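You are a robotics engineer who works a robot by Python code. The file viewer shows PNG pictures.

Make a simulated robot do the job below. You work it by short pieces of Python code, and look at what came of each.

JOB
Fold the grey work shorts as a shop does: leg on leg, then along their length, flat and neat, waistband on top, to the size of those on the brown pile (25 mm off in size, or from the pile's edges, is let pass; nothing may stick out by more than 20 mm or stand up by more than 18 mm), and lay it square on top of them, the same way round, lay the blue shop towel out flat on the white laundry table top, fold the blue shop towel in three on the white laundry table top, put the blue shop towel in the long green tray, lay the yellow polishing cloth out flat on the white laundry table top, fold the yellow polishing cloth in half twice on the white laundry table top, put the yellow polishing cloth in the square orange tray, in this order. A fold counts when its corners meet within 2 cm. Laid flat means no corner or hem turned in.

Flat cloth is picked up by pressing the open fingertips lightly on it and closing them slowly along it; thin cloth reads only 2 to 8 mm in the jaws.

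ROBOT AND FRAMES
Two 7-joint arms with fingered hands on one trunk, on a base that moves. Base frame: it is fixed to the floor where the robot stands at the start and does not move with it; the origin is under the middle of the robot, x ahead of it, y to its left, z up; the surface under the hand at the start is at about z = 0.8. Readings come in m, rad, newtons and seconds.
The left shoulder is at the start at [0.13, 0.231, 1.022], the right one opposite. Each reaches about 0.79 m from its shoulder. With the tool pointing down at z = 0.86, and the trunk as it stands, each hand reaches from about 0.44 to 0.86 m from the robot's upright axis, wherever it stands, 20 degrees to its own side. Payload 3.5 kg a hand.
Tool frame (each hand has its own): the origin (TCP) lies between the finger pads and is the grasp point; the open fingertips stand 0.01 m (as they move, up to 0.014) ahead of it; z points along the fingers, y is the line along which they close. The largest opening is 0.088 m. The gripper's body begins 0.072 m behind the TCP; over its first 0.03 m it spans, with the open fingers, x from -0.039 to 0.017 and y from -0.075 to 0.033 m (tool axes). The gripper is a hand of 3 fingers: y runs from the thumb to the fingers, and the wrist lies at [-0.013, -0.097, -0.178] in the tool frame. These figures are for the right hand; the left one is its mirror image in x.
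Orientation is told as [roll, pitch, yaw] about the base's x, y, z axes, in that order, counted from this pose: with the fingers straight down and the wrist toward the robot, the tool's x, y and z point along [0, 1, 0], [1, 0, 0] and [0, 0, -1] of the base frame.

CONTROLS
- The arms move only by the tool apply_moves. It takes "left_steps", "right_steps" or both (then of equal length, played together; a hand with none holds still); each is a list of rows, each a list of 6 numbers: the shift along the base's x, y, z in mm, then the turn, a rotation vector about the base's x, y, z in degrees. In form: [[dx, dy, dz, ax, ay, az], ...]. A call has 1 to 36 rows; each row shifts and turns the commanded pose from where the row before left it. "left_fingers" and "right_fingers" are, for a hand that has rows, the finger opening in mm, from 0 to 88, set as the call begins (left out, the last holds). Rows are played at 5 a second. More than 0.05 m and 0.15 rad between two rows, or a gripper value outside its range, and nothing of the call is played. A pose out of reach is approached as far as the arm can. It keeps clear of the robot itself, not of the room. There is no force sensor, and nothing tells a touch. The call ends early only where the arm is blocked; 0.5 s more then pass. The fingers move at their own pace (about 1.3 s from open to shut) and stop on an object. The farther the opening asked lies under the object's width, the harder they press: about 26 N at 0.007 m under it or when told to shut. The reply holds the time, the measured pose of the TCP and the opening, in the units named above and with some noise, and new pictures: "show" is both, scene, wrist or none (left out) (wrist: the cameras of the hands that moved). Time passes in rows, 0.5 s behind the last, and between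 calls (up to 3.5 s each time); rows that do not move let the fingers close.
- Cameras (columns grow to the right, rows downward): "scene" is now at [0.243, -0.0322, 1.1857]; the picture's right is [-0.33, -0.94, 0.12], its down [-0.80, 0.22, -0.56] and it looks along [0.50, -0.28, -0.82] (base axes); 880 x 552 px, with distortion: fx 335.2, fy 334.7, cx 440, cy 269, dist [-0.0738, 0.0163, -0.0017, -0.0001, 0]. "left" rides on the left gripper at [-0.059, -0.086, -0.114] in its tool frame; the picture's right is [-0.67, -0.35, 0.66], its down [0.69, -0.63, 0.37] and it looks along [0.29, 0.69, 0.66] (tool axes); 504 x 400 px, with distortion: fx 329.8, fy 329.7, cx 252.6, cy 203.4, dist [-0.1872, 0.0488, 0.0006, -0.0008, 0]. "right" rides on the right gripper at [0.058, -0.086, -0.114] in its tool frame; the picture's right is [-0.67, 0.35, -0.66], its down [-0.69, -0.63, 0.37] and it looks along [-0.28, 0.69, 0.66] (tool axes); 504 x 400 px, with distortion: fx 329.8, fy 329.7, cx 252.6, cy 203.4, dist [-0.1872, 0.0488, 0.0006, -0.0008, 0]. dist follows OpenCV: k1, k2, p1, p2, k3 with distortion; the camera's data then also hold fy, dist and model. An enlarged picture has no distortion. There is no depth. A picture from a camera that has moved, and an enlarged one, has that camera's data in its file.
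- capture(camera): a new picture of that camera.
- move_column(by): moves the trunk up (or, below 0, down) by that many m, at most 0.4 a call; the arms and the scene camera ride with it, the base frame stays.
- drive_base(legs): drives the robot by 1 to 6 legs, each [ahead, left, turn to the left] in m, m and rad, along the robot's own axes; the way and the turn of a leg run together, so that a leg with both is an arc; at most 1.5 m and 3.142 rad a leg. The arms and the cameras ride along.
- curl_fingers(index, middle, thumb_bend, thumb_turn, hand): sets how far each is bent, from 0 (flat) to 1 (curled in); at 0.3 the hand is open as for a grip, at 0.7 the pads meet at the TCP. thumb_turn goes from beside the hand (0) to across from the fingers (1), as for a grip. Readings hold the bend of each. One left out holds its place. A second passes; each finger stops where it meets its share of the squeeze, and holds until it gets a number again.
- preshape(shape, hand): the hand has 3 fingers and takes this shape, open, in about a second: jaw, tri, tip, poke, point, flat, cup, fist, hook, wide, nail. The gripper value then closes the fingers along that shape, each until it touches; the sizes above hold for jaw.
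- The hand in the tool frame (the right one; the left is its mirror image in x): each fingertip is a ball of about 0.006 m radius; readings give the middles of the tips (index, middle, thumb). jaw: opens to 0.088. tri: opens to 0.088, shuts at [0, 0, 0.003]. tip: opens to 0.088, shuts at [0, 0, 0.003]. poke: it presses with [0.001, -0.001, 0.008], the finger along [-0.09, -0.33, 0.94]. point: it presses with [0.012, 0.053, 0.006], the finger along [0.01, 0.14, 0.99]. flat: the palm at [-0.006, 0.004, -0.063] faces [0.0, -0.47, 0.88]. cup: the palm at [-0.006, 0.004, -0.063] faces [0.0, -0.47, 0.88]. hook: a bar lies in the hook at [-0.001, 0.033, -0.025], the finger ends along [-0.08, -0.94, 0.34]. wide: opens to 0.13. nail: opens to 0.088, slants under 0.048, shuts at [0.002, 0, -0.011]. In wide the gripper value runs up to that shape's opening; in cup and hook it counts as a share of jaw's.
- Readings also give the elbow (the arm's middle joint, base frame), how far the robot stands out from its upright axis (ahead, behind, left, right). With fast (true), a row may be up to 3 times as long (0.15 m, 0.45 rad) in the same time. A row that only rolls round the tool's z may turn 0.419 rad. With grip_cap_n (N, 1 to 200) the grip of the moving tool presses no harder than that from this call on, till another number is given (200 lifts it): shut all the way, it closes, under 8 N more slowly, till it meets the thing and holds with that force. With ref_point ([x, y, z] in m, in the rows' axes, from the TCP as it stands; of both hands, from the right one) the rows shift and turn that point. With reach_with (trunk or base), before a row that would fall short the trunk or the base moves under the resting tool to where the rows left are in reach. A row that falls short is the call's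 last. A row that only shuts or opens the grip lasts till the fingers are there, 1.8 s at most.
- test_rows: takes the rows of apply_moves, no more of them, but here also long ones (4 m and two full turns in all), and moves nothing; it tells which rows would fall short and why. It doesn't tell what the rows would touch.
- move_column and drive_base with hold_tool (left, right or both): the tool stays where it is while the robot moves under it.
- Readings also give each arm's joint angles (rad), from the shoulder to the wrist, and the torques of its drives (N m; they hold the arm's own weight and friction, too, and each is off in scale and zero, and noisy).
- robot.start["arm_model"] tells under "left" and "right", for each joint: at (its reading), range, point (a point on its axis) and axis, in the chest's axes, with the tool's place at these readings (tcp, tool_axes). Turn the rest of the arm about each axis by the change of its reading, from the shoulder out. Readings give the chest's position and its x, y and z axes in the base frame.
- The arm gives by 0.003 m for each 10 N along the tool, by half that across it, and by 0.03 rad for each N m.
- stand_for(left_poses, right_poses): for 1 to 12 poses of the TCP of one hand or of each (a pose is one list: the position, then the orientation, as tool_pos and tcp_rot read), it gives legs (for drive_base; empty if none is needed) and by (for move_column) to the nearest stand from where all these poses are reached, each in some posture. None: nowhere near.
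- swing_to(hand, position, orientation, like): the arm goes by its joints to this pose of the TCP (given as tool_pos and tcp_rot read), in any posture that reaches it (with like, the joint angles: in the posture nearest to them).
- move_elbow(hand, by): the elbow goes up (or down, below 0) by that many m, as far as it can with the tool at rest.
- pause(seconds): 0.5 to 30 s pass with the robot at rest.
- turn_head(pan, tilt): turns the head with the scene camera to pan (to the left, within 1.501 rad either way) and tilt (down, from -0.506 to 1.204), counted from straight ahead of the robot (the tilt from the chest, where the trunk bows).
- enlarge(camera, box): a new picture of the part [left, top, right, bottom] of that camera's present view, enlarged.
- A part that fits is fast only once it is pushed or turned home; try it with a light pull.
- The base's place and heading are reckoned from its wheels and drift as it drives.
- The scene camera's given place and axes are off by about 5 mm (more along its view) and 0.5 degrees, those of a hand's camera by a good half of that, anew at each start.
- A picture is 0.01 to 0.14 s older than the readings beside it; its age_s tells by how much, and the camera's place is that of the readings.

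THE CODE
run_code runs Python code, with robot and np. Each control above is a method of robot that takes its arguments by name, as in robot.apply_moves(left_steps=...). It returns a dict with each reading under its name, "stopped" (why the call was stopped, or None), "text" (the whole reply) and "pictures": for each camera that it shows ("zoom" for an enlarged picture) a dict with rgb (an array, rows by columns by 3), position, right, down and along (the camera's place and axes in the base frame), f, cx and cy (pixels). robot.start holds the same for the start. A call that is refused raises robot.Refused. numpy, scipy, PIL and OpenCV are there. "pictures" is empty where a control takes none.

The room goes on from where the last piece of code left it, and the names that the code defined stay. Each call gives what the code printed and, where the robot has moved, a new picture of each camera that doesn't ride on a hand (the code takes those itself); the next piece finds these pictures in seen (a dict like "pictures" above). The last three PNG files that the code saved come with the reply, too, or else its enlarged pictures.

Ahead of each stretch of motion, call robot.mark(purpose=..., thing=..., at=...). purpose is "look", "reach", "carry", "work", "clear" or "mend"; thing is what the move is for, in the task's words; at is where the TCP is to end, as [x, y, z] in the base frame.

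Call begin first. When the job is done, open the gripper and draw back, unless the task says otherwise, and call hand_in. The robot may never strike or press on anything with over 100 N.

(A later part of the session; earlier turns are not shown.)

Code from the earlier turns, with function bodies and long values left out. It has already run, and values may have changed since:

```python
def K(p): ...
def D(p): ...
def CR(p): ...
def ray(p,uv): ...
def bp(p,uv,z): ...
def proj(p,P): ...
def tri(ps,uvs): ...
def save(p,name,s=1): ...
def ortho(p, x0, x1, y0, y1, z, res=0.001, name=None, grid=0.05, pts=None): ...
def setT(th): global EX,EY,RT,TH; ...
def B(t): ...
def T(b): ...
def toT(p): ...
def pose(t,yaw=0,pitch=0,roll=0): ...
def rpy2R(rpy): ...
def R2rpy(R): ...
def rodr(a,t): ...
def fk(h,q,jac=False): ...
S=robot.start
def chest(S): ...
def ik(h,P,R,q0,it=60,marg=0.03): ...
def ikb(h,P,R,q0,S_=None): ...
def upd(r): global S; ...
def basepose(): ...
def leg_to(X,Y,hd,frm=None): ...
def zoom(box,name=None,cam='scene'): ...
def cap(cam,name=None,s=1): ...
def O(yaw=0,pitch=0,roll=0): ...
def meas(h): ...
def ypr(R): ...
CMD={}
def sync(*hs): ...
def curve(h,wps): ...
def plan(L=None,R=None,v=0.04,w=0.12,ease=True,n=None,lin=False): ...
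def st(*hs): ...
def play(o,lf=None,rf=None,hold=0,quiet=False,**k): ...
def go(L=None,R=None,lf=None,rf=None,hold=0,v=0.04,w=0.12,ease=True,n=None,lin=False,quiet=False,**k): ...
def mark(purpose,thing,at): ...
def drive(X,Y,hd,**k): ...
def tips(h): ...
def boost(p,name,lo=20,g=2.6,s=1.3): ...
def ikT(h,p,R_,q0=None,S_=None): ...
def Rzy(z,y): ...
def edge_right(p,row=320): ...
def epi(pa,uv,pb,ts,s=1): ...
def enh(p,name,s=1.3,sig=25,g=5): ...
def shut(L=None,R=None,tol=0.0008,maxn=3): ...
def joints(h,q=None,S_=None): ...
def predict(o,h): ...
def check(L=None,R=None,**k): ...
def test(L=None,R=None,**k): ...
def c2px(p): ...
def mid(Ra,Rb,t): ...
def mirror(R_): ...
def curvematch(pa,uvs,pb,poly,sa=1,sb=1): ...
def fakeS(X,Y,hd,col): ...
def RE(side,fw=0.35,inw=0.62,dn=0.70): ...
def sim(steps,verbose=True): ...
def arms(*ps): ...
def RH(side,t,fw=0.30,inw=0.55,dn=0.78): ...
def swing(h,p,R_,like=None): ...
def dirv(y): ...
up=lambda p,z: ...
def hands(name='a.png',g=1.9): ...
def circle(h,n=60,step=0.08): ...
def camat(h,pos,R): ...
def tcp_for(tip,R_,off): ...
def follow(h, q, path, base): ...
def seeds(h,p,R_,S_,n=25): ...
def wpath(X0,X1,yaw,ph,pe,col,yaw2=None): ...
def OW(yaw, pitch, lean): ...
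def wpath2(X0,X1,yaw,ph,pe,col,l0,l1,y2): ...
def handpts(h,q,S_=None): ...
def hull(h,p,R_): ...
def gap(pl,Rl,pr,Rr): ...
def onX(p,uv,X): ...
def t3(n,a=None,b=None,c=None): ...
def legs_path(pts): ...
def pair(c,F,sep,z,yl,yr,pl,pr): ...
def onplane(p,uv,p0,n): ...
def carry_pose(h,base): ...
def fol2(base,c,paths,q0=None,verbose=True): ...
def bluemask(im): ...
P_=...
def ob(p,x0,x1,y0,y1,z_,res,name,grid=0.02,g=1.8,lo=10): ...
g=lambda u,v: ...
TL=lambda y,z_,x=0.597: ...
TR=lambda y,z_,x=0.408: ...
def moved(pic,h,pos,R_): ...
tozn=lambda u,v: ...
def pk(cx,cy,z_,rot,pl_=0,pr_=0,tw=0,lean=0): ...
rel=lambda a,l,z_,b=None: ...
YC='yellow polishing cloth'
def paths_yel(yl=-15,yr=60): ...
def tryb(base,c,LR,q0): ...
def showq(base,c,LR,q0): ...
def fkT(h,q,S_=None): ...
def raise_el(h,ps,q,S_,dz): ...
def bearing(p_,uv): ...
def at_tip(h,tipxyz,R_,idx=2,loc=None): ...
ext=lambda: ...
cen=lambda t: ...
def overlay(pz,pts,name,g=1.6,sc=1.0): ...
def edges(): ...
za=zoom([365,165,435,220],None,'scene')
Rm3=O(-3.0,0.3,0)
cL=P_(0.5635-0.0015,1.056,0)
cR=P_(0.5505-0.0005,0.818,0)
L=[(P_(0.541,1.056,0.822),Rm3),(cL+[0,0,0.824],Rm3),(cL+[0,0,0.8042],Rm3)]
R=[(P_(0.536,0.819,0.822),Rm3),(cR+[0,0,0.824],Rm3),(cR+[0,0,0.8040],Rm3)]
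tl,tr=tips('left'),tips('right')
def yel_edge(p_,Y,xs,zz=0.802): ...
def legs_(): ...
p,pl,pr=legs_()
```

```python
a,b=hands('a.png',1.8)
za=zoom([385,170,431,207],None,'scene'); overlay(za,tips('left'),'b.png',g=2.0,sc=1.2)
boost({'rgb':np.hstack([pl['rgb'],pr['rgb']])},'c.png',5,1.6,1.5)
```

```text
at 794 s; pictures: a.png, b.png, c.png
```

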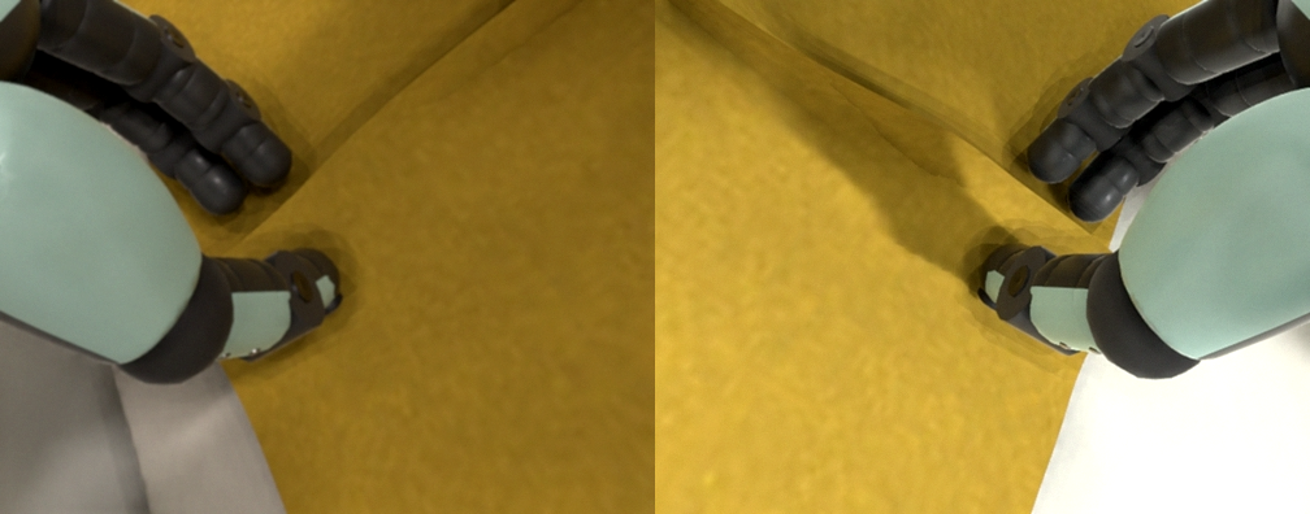

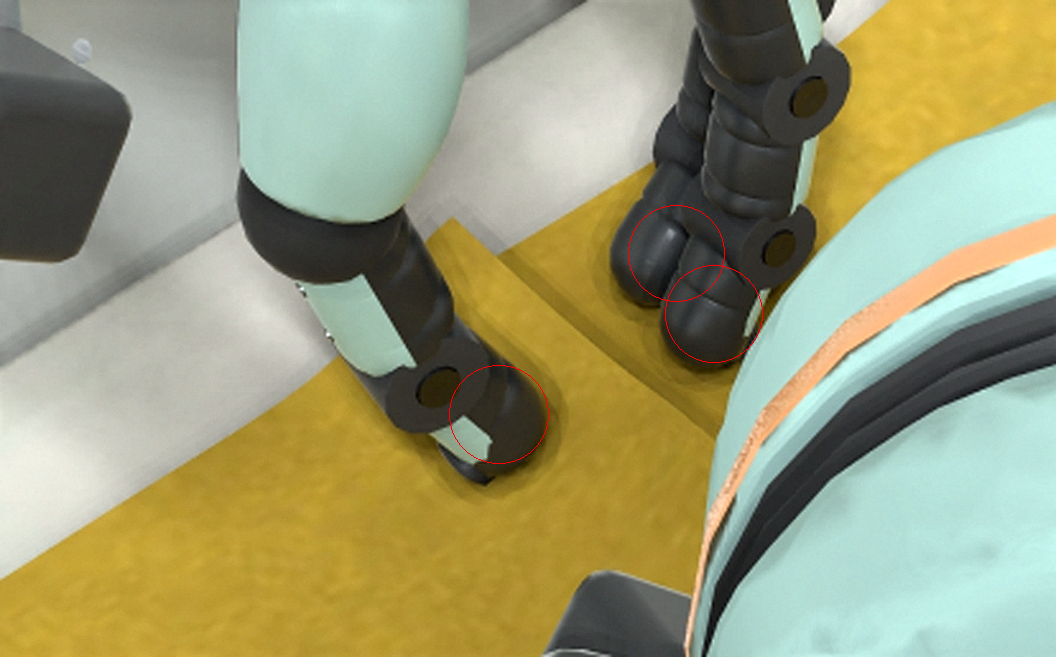

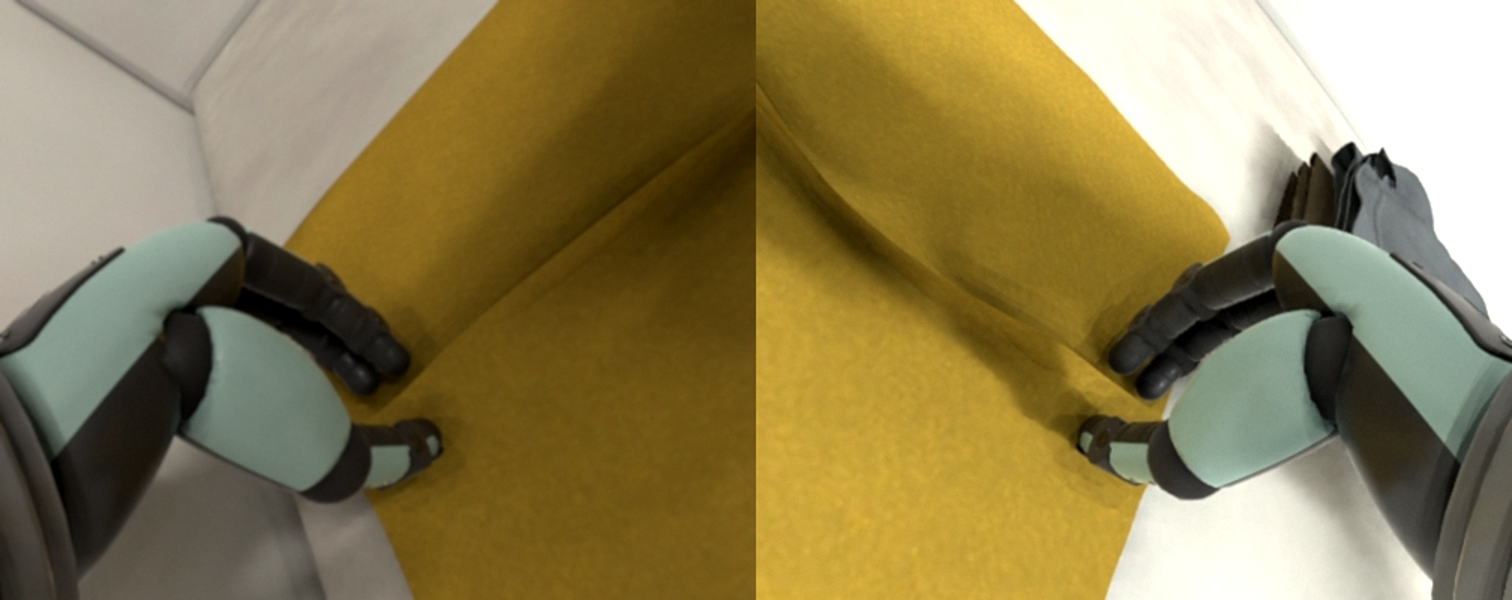

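```python
go([CMD['left']],[CMD['right']],lf=0,rf=0,hold=5,quiet=True); r=upd(robot.pause(seconds=1.0)); st()
print(tips('left').round(4),tips('right').round(4)); print(S['left_fingertips'],S['right_fingertips'])
p,pl,pr=legs_(); a,b=hands('a.png',1.8)
za=zoom([385,170,431,207],None,'scene'); overlay(za,tips('left'),'c.png',g=2.0,sc=1.2)
```

```text
left at [0.563  1.0525 0.8088] ypr [-2.9  0.   0.2] err [ 1.  -3.5  4.6] w 0.0143 q [ 1.5   1.29 -1.62  1.39  2.   -0.57 -0.01]
right at [0.5517 0.8159 0.8106] ypr [-3.   0.3  0.1] err [ 1.7 -2.1  6.6] w 0.0119 q [ 1.71  0.02 -1.43  1.13  1.53 -2.    2.62]
[[0.5715 1.0474 0.8068]
 [0.5744 1.0613 0.8066]
 [0.5556 1.0518 0.8084]] [[0.5619 0.8202 0.8084]
 [0.562  0.8051 0.8087]
 [0.5448 0.8161 0.8101]]
[[-0.0047, 0.0087, 0.002], [0.0093, 0.0109, 0.0022], [-0.0011, -0.0074, 0.0004]] [[0.0049, 0.01, 0.0021], [-0.0102, 0.0109, 0.0018], [-0.0001, -0.0069, 0.0005]]
edges L 0.4435 0.6870 R 0.4310 0.6705  legs near/far L 112.1 114.1  R 113.8 108.6
at 796 s; pictures: scene, b.png, a.png, c.png
```

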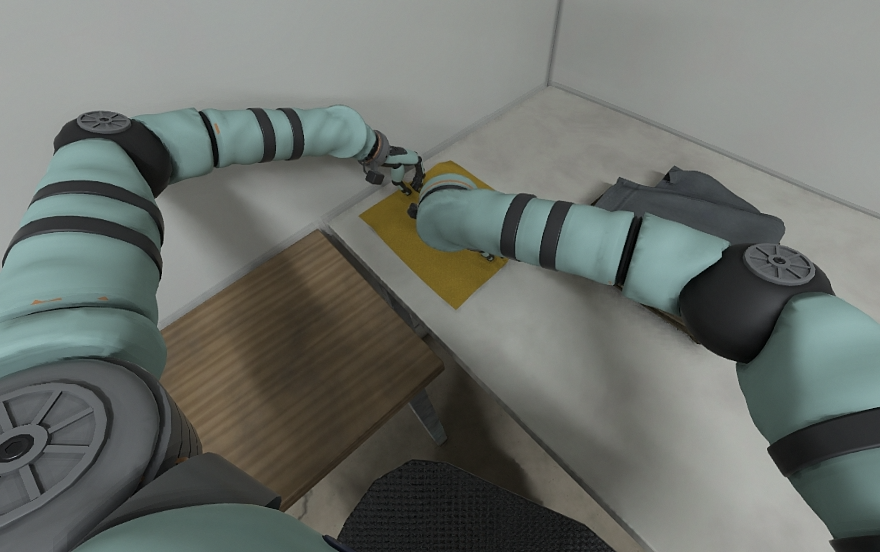

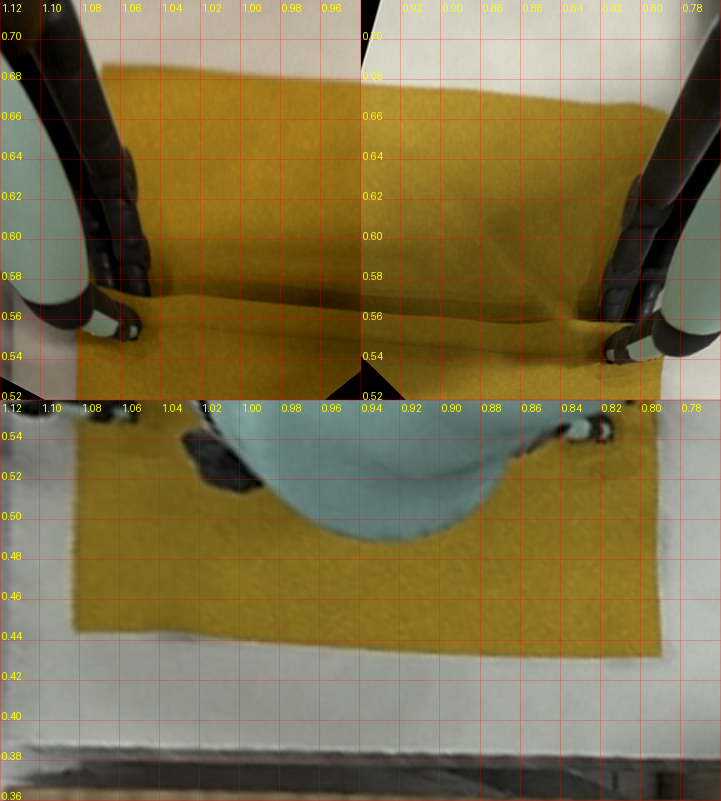

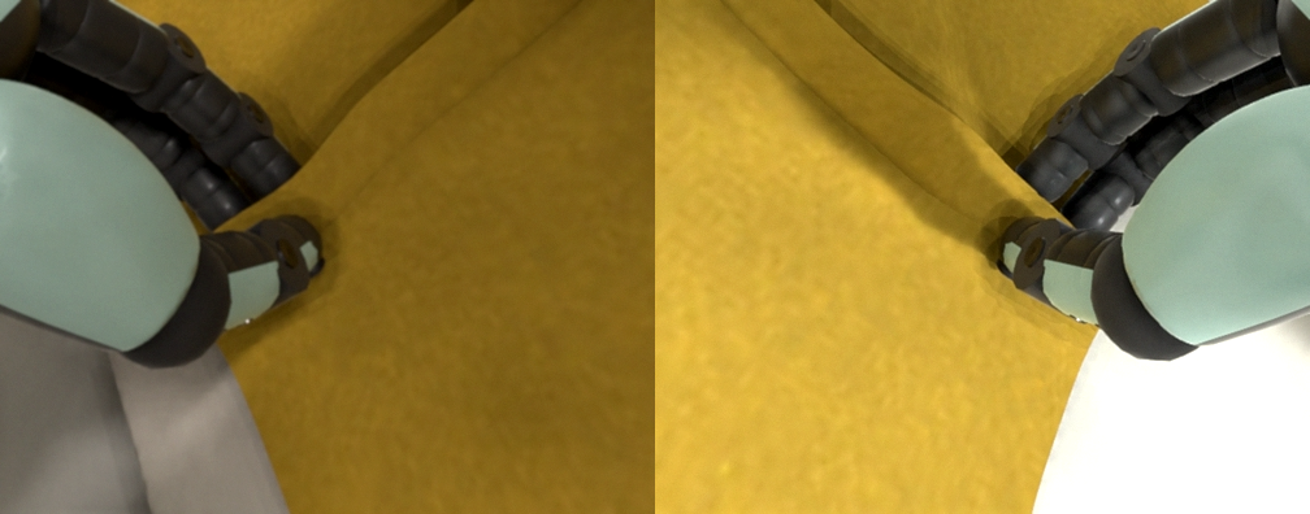

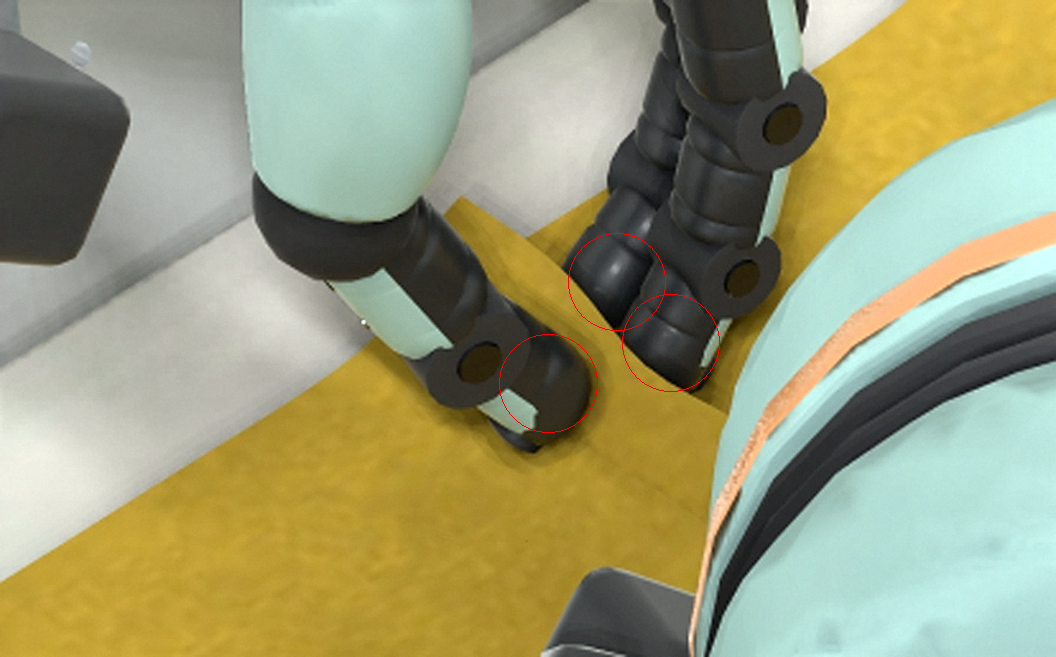

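```python
L=[(CMD['left'][0]+[0,0,0.002],CMD['left'][1])];R=[(CMD['right'][0]+[0,0,0.002],CMD['right'][1])]
go(L,R,lf=0,rf=0,n=1,hold=4,quiet=True,grip_cap_n=200); r=upd(robot.pause(seconds=1.0)); st()
print(tips('left').round(4),tips('right').round(4)); print(S['left_fingertips'],S['right_fingertips'])
p,pl,pr=legs_(); a,b=hands('a.png',1.8)
za=zoom([385,170,431,207],None,'scene'); overlay(za,tips('left'),'c.png',g=2.0,sc=1.2)
```

```text
left at [0.5639 1.0536 0.8093] ypr [-2.9  0.1  0.2] err [ 1.9 -2.4  3.1] w 0.0074 q [ 1.5   1.3  -1.62  1.39  2.   -0.58 -0.01]
right at [0.5502 0.8163 0.8087] ypr [-3.   0.3  0.1] err [ 0.2 -1.7  2.7] w 0.0026 q [ 1.71  0.03 -1.43  1.14  1.54 -2.    2.63]
[[0.5713 1.0479 0.8075]
 [0.5712 1.062  0.8071]
 [0.5608 1.0523 0.8093]] [[0.5588 0.8205 0.8057]
 [0.553  0.8056 0.8081]
 [0.5486 0.817  0.8095]]
[[-0.0054, 0.0077, 0.0018], [0.0087, 0.0069, 0.0022], [-0.0015, -0.003, 0.0]] [[0.0046, 0.0084, 0.003], [-0.0106, 0.0034, 0.0006], [0.0006, -0.0016, -0.0008]]
edges L 0.4520 0.6985 R 0.4390 0.6840  legs near/far L 108.8 127.3  R 109.6 128.1
at 799 s; pictures: scene, b.png, a.png, c.png
```

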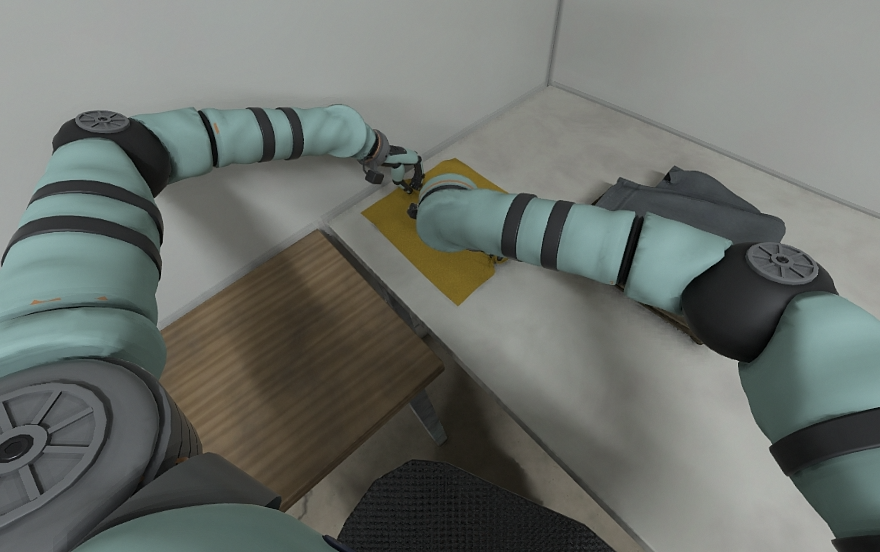

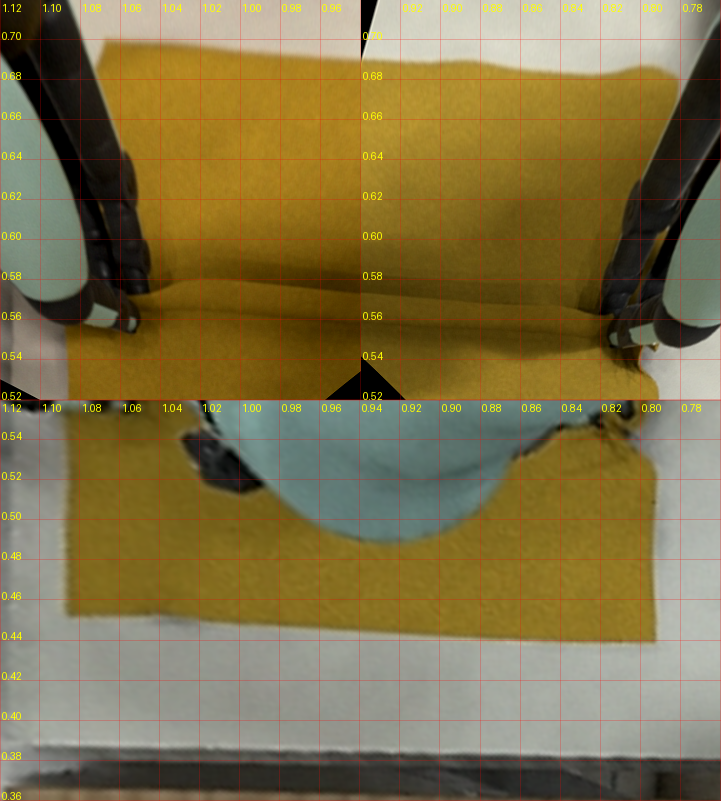

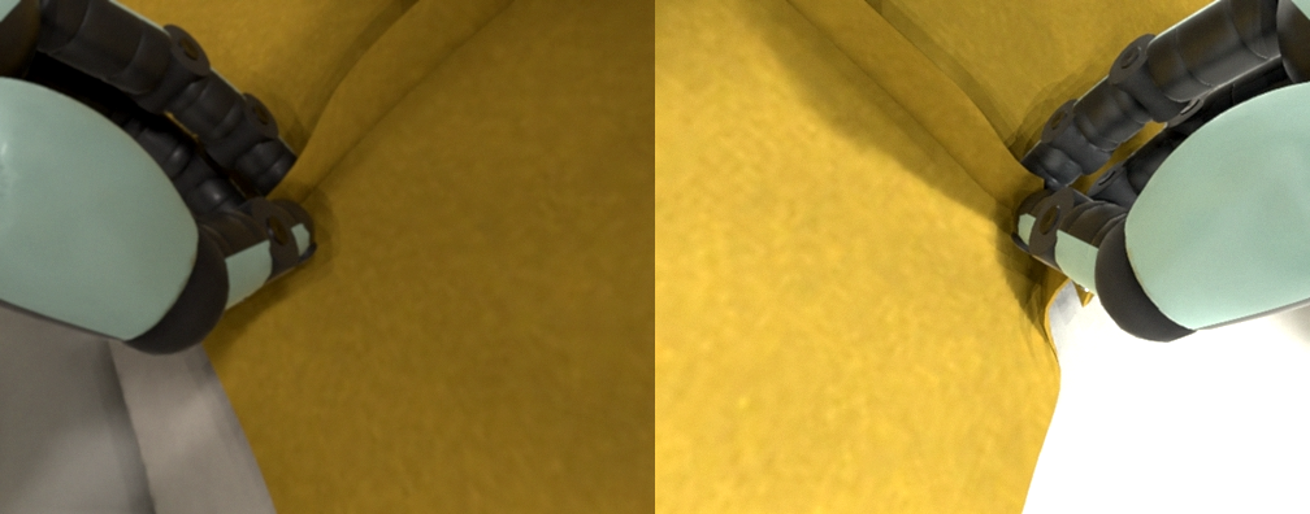

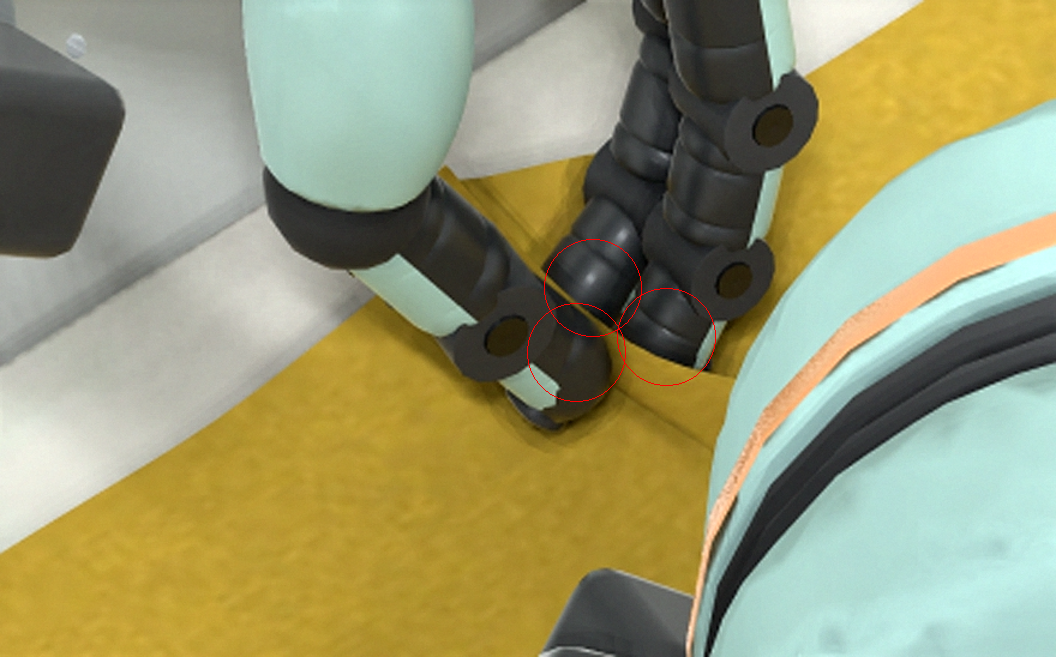

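```python
mark('mend',YC,P_(0.535,0.935,0.807))
Rm4=O(-3.0,-0.1,0)
L=[(P_(0.555,1.056,0.817),Rm4),(P_(0.531,1.0575,0.817),Rm4)]; R=[(P_(0.543,0.818,0.817),Rm4),(P_(0.519,0.8195,0.817),Rm4)]
go(L,R,n=5)
p,pl,pr=legs_(); a,b=hands('a.png',1.8)
za=zoom([372,172,428,217],None,'scene'); overlay(za,tips('left'),'c.png',g=2.0,sc=1.2)
```

```text
left at [0.5328 1.0553 0.8166] ypr [-2.9  0.1  0.1] err [ 1.8 -2.2 -0.4] w 0.0022 q [ 1.5   1.41 -1.63  1.52  1.96 -0.56  0.02]
right at [0.521  0.8175 0.8156] ypr [-3.  -0.3 -0.1] err [ 2.  -2.  -1.4] w 0.0002 q [ 1.74 -0.   -1.44  1.2   1.61 -2.09  2.75]
edges L 0.4215 0.6740 R 0.4120 0.6545  legs near/far L 107.1 134.4  R 108.6 129.1
at 800 s; pictures: scene, b.png, a.png, c.png
```

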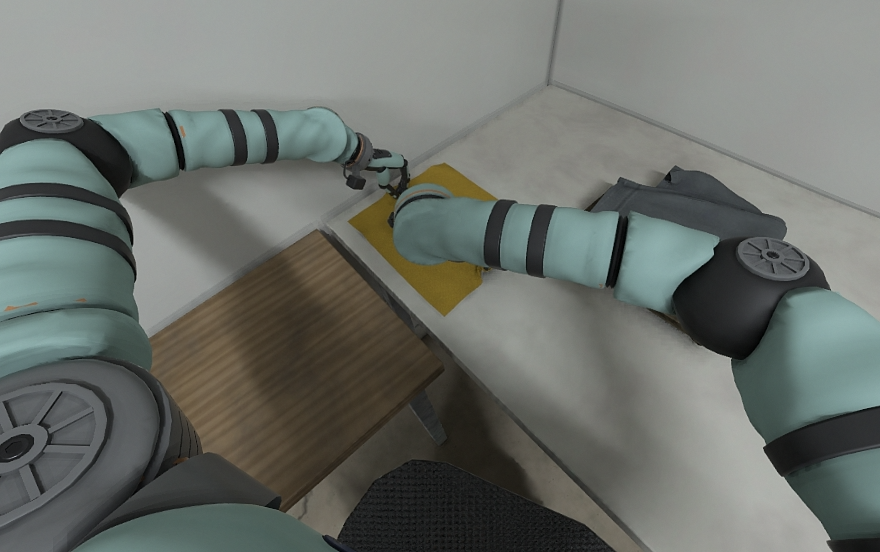

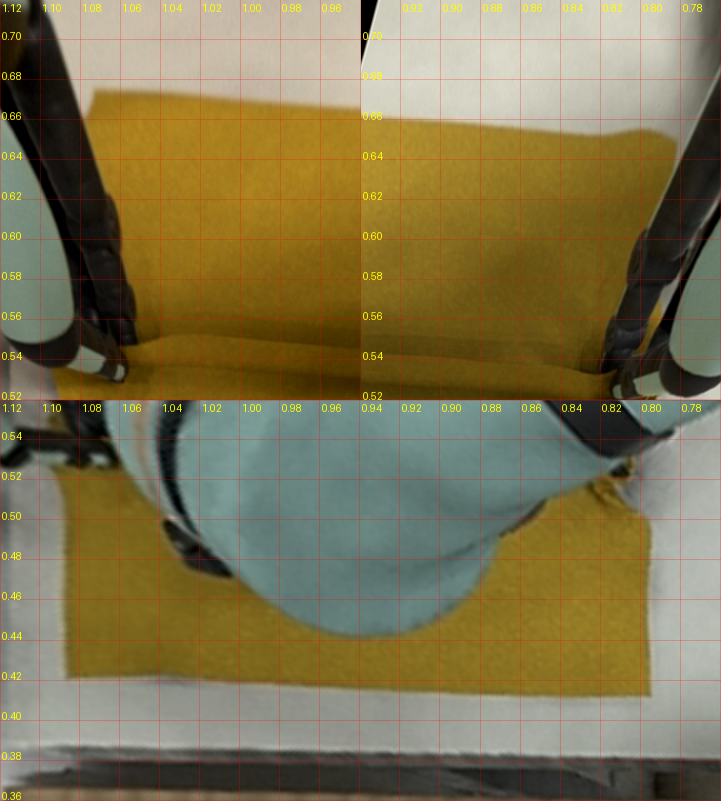

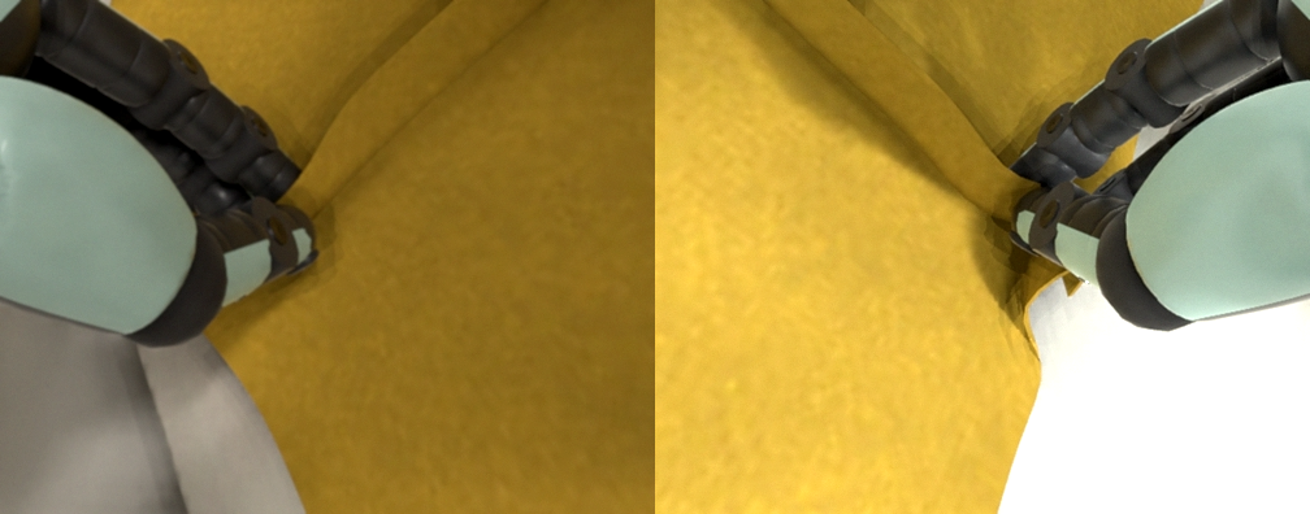

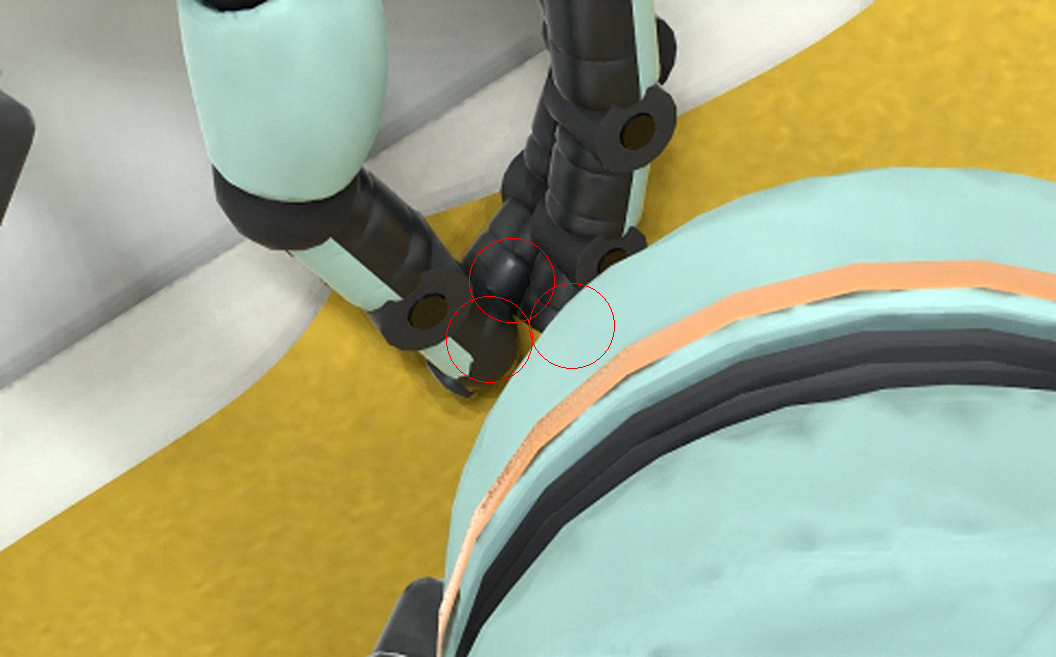

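```python
L=[(P_(0.533,1.057,0.8045),Rm4)]; R=[(P_(0.521,0.8195,0.8045),Rm4)]
go(L,R,n=2,quiet=True)
go([CMD['left']],[CMD['right']],lf=48,rf=48,hold=6,quiet=True); r=upd(robot.pause(seconds=0.5)); st()
print(tips('left').round(4),tips('right').round(4))
p,pl,pr=legs_(); a,b=hands('a.png',1.8)
boost({'rgb':np.hstack([pl['rgb'],pr['rgb']])},'c.png',5,1.6,1.5)
```

```text
left at [0.5361 1.0534 0.8106] ypr [-2.9 -0.7  0.3] err [ 3.1 -3.6  6.1] w 0.0482 q [ 1.48  1.39 -1.62  1.5   1.95 -0.53  0.01]
right at [0.523  0.8155 0.808 ] ypr [-3.  -0.6  0.2] err [ 2.  -4.   3.5] w 0.021 q [ 1.72 -0.01 -1.45  1.18  1.58 -2.07  2.74]
[[0.5661 1.0465 0.8083]
 [0.5676 1.0608 0.8063]
 [0.505  1.0548 0.8083]] [[0.5387 0.8205 0.8058]
 [0.5402 0.8059 0.8063]
 [0.5149 0.8163 0.8076]]
edges L 0.4050 0.6825 R 0.3995 0.6460  legs near/far L 100.0 115.6  R 115.4 106.6
at 806 s; pictures: scene, b.png, a.png, c.png
```

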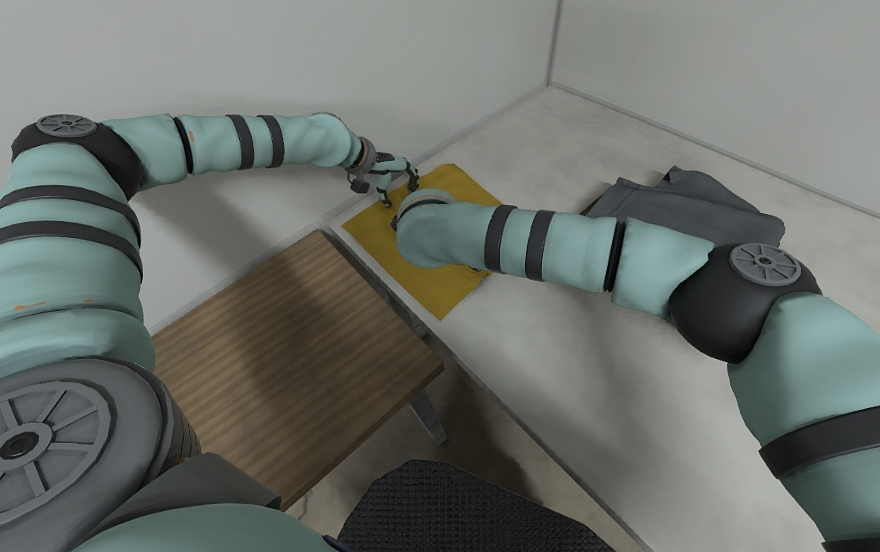

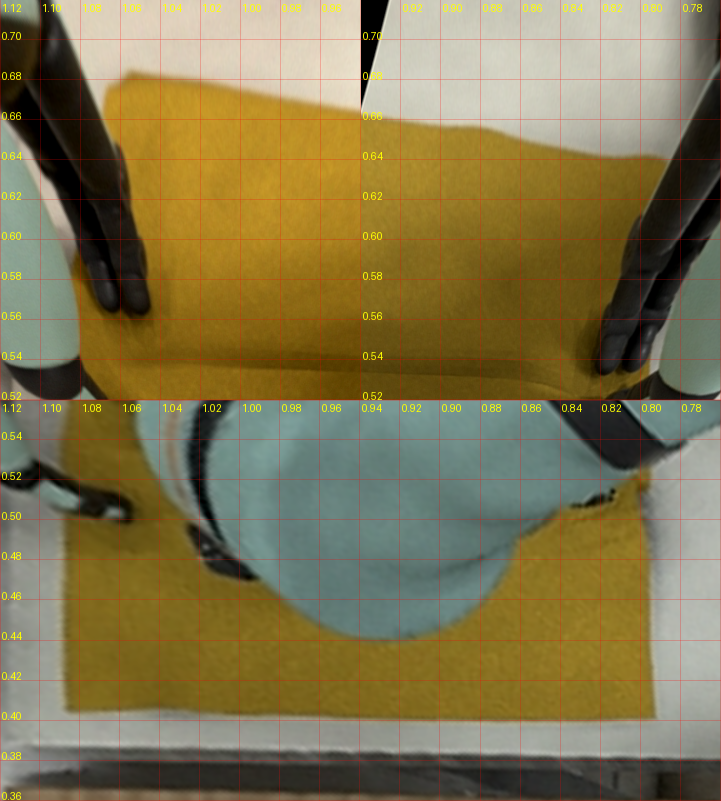

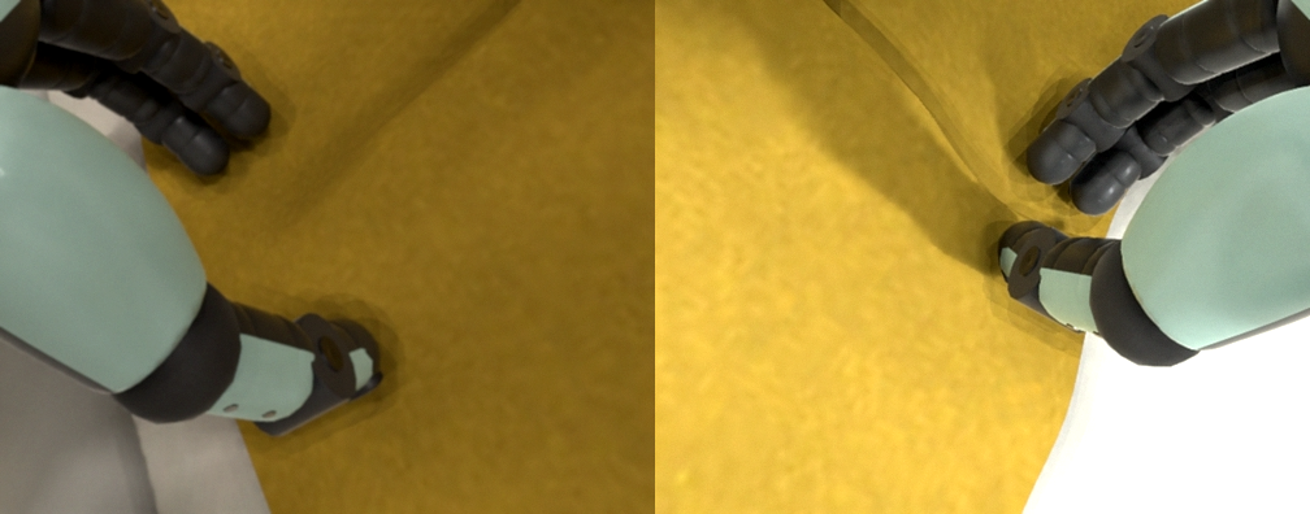

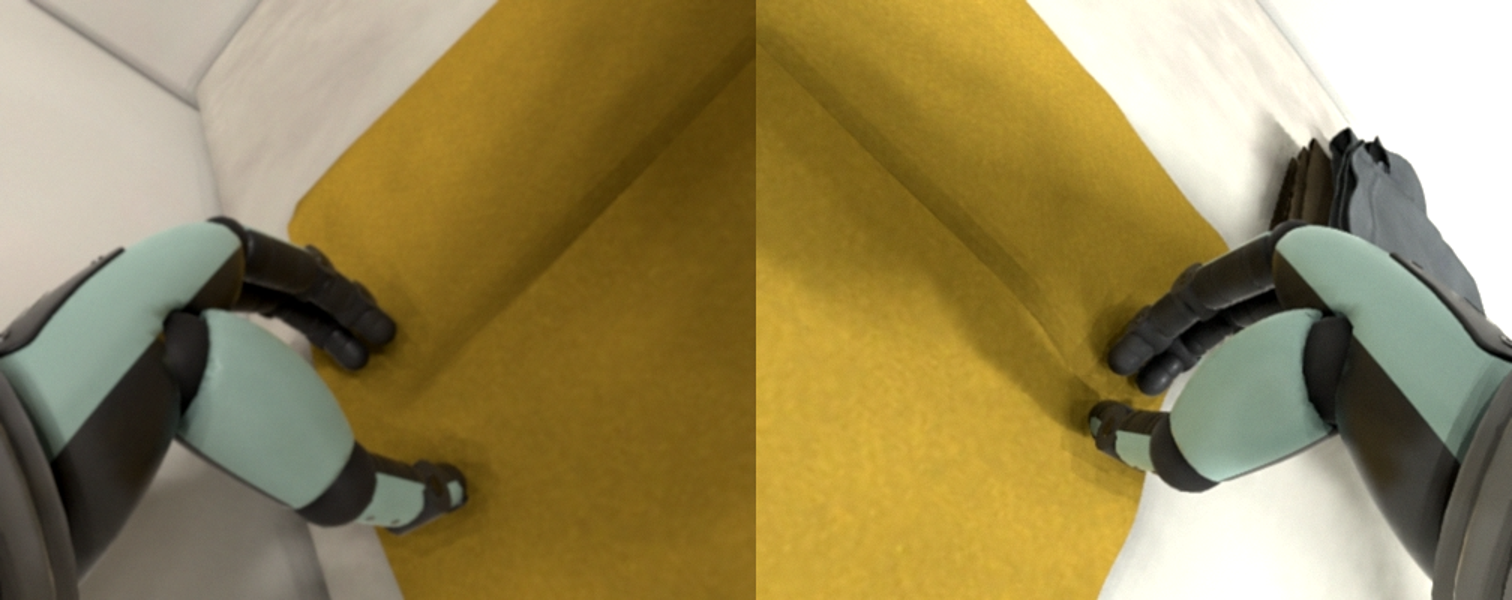

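```python
Rm5=O(-3.0,0.1,0)
go(R=[(P_(0.521,0.8195,0.822),Rm5)],n=2,hold=1,quiet=True)
go(R=[(P_(0.520,0.8195,0.8042),Rm5)],n=3,quiet=True); st('right'); print(tips('right').round(4))
L=[(P_(0.539,1.057,0.8042),Rm5)]; R=[(P_(0.534,0.819,0.804),Rm5)]
go(L,R,lf=62,rf=88,n=4,hold=3,quiet=True); r=upd(robot.pause(seconds=0.5)); st()
print(tips('left').round(4),tips('right').round(4))
p,pl,pr=legs_()
boost({'rgb':np.hstack([pl['rgb'],pr['rgb']])},'c.png',5,1.6,1.5)
```

```text
right at [0.5205 0.8169 0.8088] ypr [-3.1 -0.2  0.1] err [ 0.5 -2.6  4.6] w 0.0468 q [ 1.72 -0.01 -1.44  1.18  1.59 -2.07  2.73]
[[0.5505 0.8205 0.8063]
 [0.5493 0.8064 0.8059]
 [0.4908 0.8183 0.8062]]
left at [0.5413 1.054  0.81  ] ypr [-2.9 -0.7  0.2] err [ 2.3 -3.   5.8] w 0.0609 q [ 1.48  1.37 -1.62  1.48  1.95 -0.54  0.01]
right at [0.5352 0.8163 0.8091] ypr [-2.9 -0.9  0. ] err [ 1.2 -2.7  5.1] w 0.0815 q [ 1.72  0.   -1.44  1.16  1.56 -2.05  2.69]
[[0.5786 1.0474 0.8068]
 [0.5805 1.062  0.8078]
 [0.5034 1.0555 0.808 ]] [[0.5837 0.8192 0.8084]
 [0.586  0.8049 0.8069]
 [0.4867 0.8187 0.8072]]
edges L 0.4110 0.6945 R 0.4165 0.6860  legs near/far L 92.4 114.9  R 70.2 101.2
at 811 s; pictures: scene, t.png, b.png, c.png
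```

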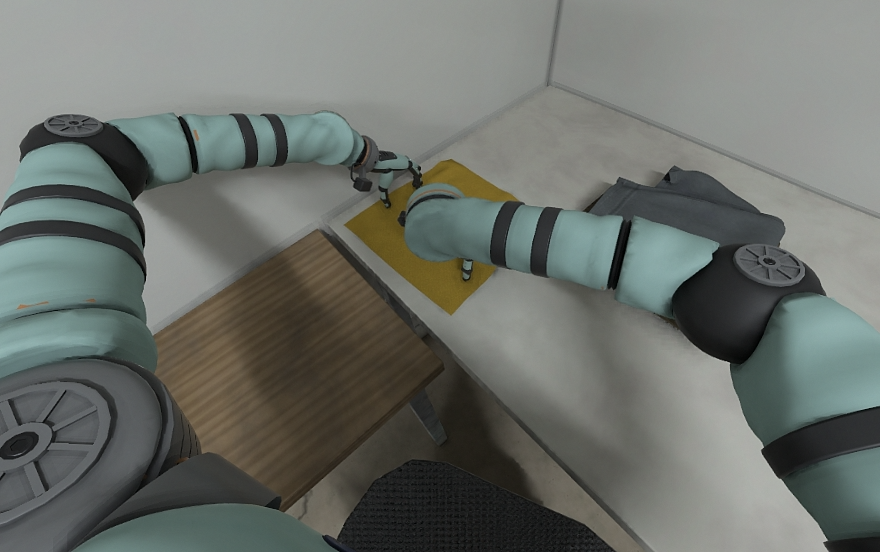

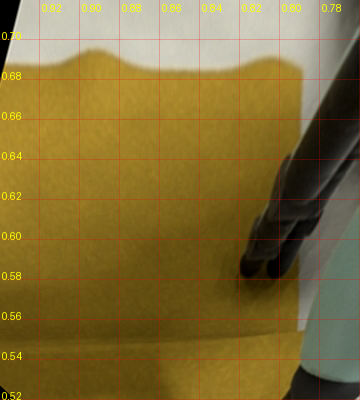

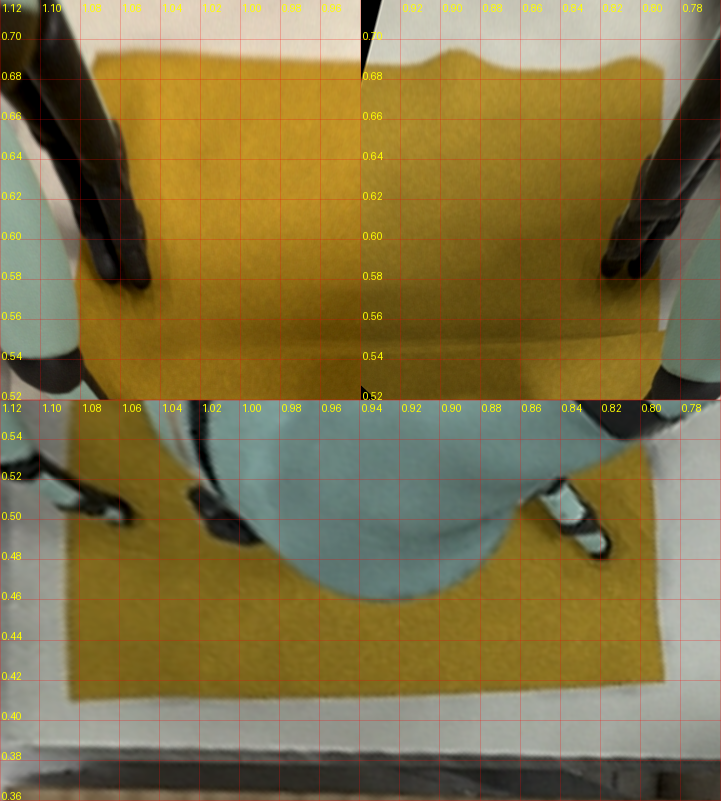

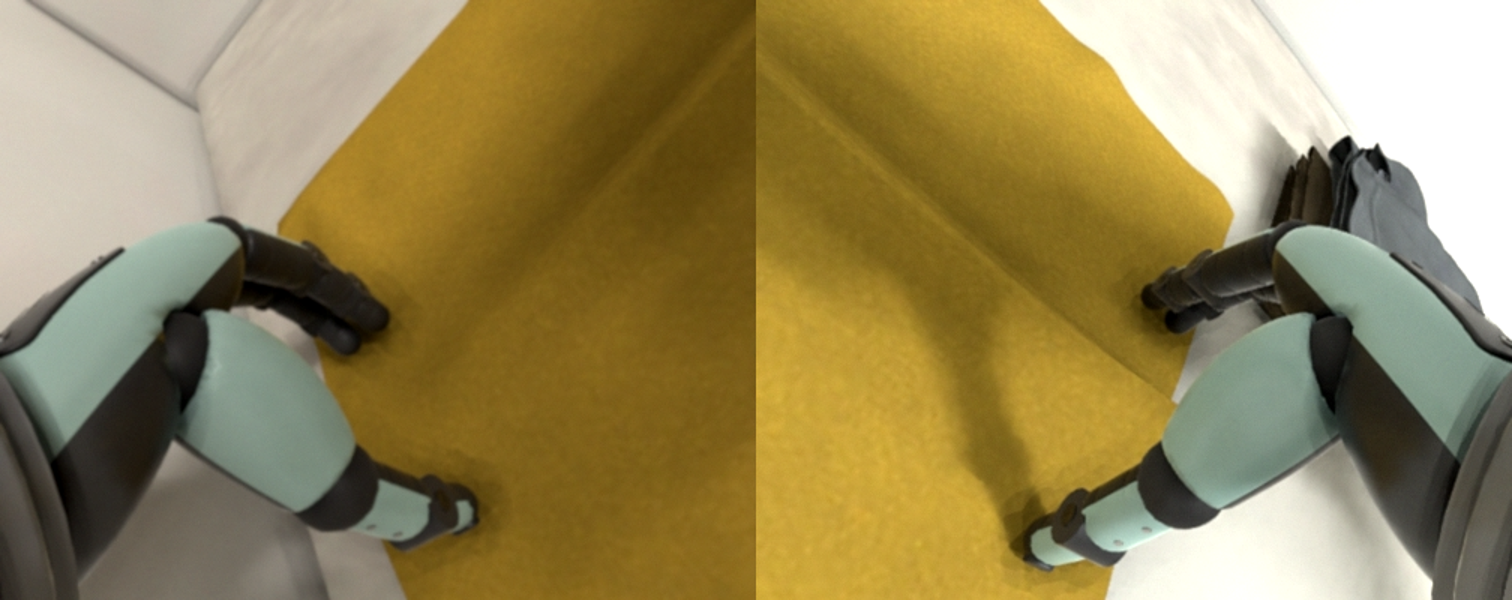

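```python
Rr=O(40,-0.7,0); Rl=O(-12,-1,0)
gR=(P_(0.4338,0.8025,0.8058),Rr)
mark('reach',YC,gR[0])
go([(CMD['left'][0]+[0,0,0.028],CMD['left'][1])],[(CMD['right'][0]+[0,0,0.028],CMD['right'][1])],n=2,quiet=True)
L=[(P_(0.49,1.04,0.86),O(-6,-1,0)),(P_(0.445,1.03,0.865),Rl)]; R=[(P_(0.48,0.812,0.85),O(20,-1,0)),(gR[0]+[0,0,0.024],Rr)]
ok=check(L,R); o=plan(L,R); J=predict(o,'left')[0]; print(J[:,3,1].max(),J[:,5,1].max(),gap(*L[-1],*R[-1]))
if ok: go(L,R,lf=48,rf=48)
p=cap('scene'); pr=cap('right'); pl=cap('left')
ob(p,0.35,0.8,0.72,1.15,0.802,0.0006,'a.png',grid=0.05,g=1.3)
ob(pr,0.38,0.52,0.75,0.89,0.802,0.00025,'b.png',grid=0.01,g=1.3)
boost({'rgb':np.hstack([pl['rgb'],pr['rgb']])},'c.png',5,1.5,1.5); print(tips('right').round(4))
```

```text
left model ok True min elbow [0.178 1.039 1.116] min wrist z 0.966 q_end [ 1.47  1.72 -1.56  1.85  2.1  -0.61 -0.2 ]
right model ok True min elbow [0.535 0.499 1.037] min wrist z 0.963 q_end [ 1.66  0.16 -1.41  1.71  1.3  -1.85  2.24]
8 rows: every row is in reach
1.0423040934349244 1.0747006824836223 0.14433046551106757
left at [0.4463 1.0258 0.8649] ypr [-11.9  -1.    0.3] err [ 1.3 -4.2 -0.1] w 0.0474 q [ 1.49  1.73 -1.58  1.88  2.06 -0.59 -0.17]
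right at [0.433  0.8003 0.8289] ypr [39.8 -0.8 -0.2] err [-0.8 -2.2 -0.9] w 0.0483 q [ 1.66  0.15 -1.42  1.73  1.31 -1.87  2.27]
[[0.4524 0.8232 0.8255]
 [0.4619 0.813  0.8259]
 [0.4096 0.7811 0.8253]]
at 815 s; pictures: scene, a.png, b.png, c.png
```

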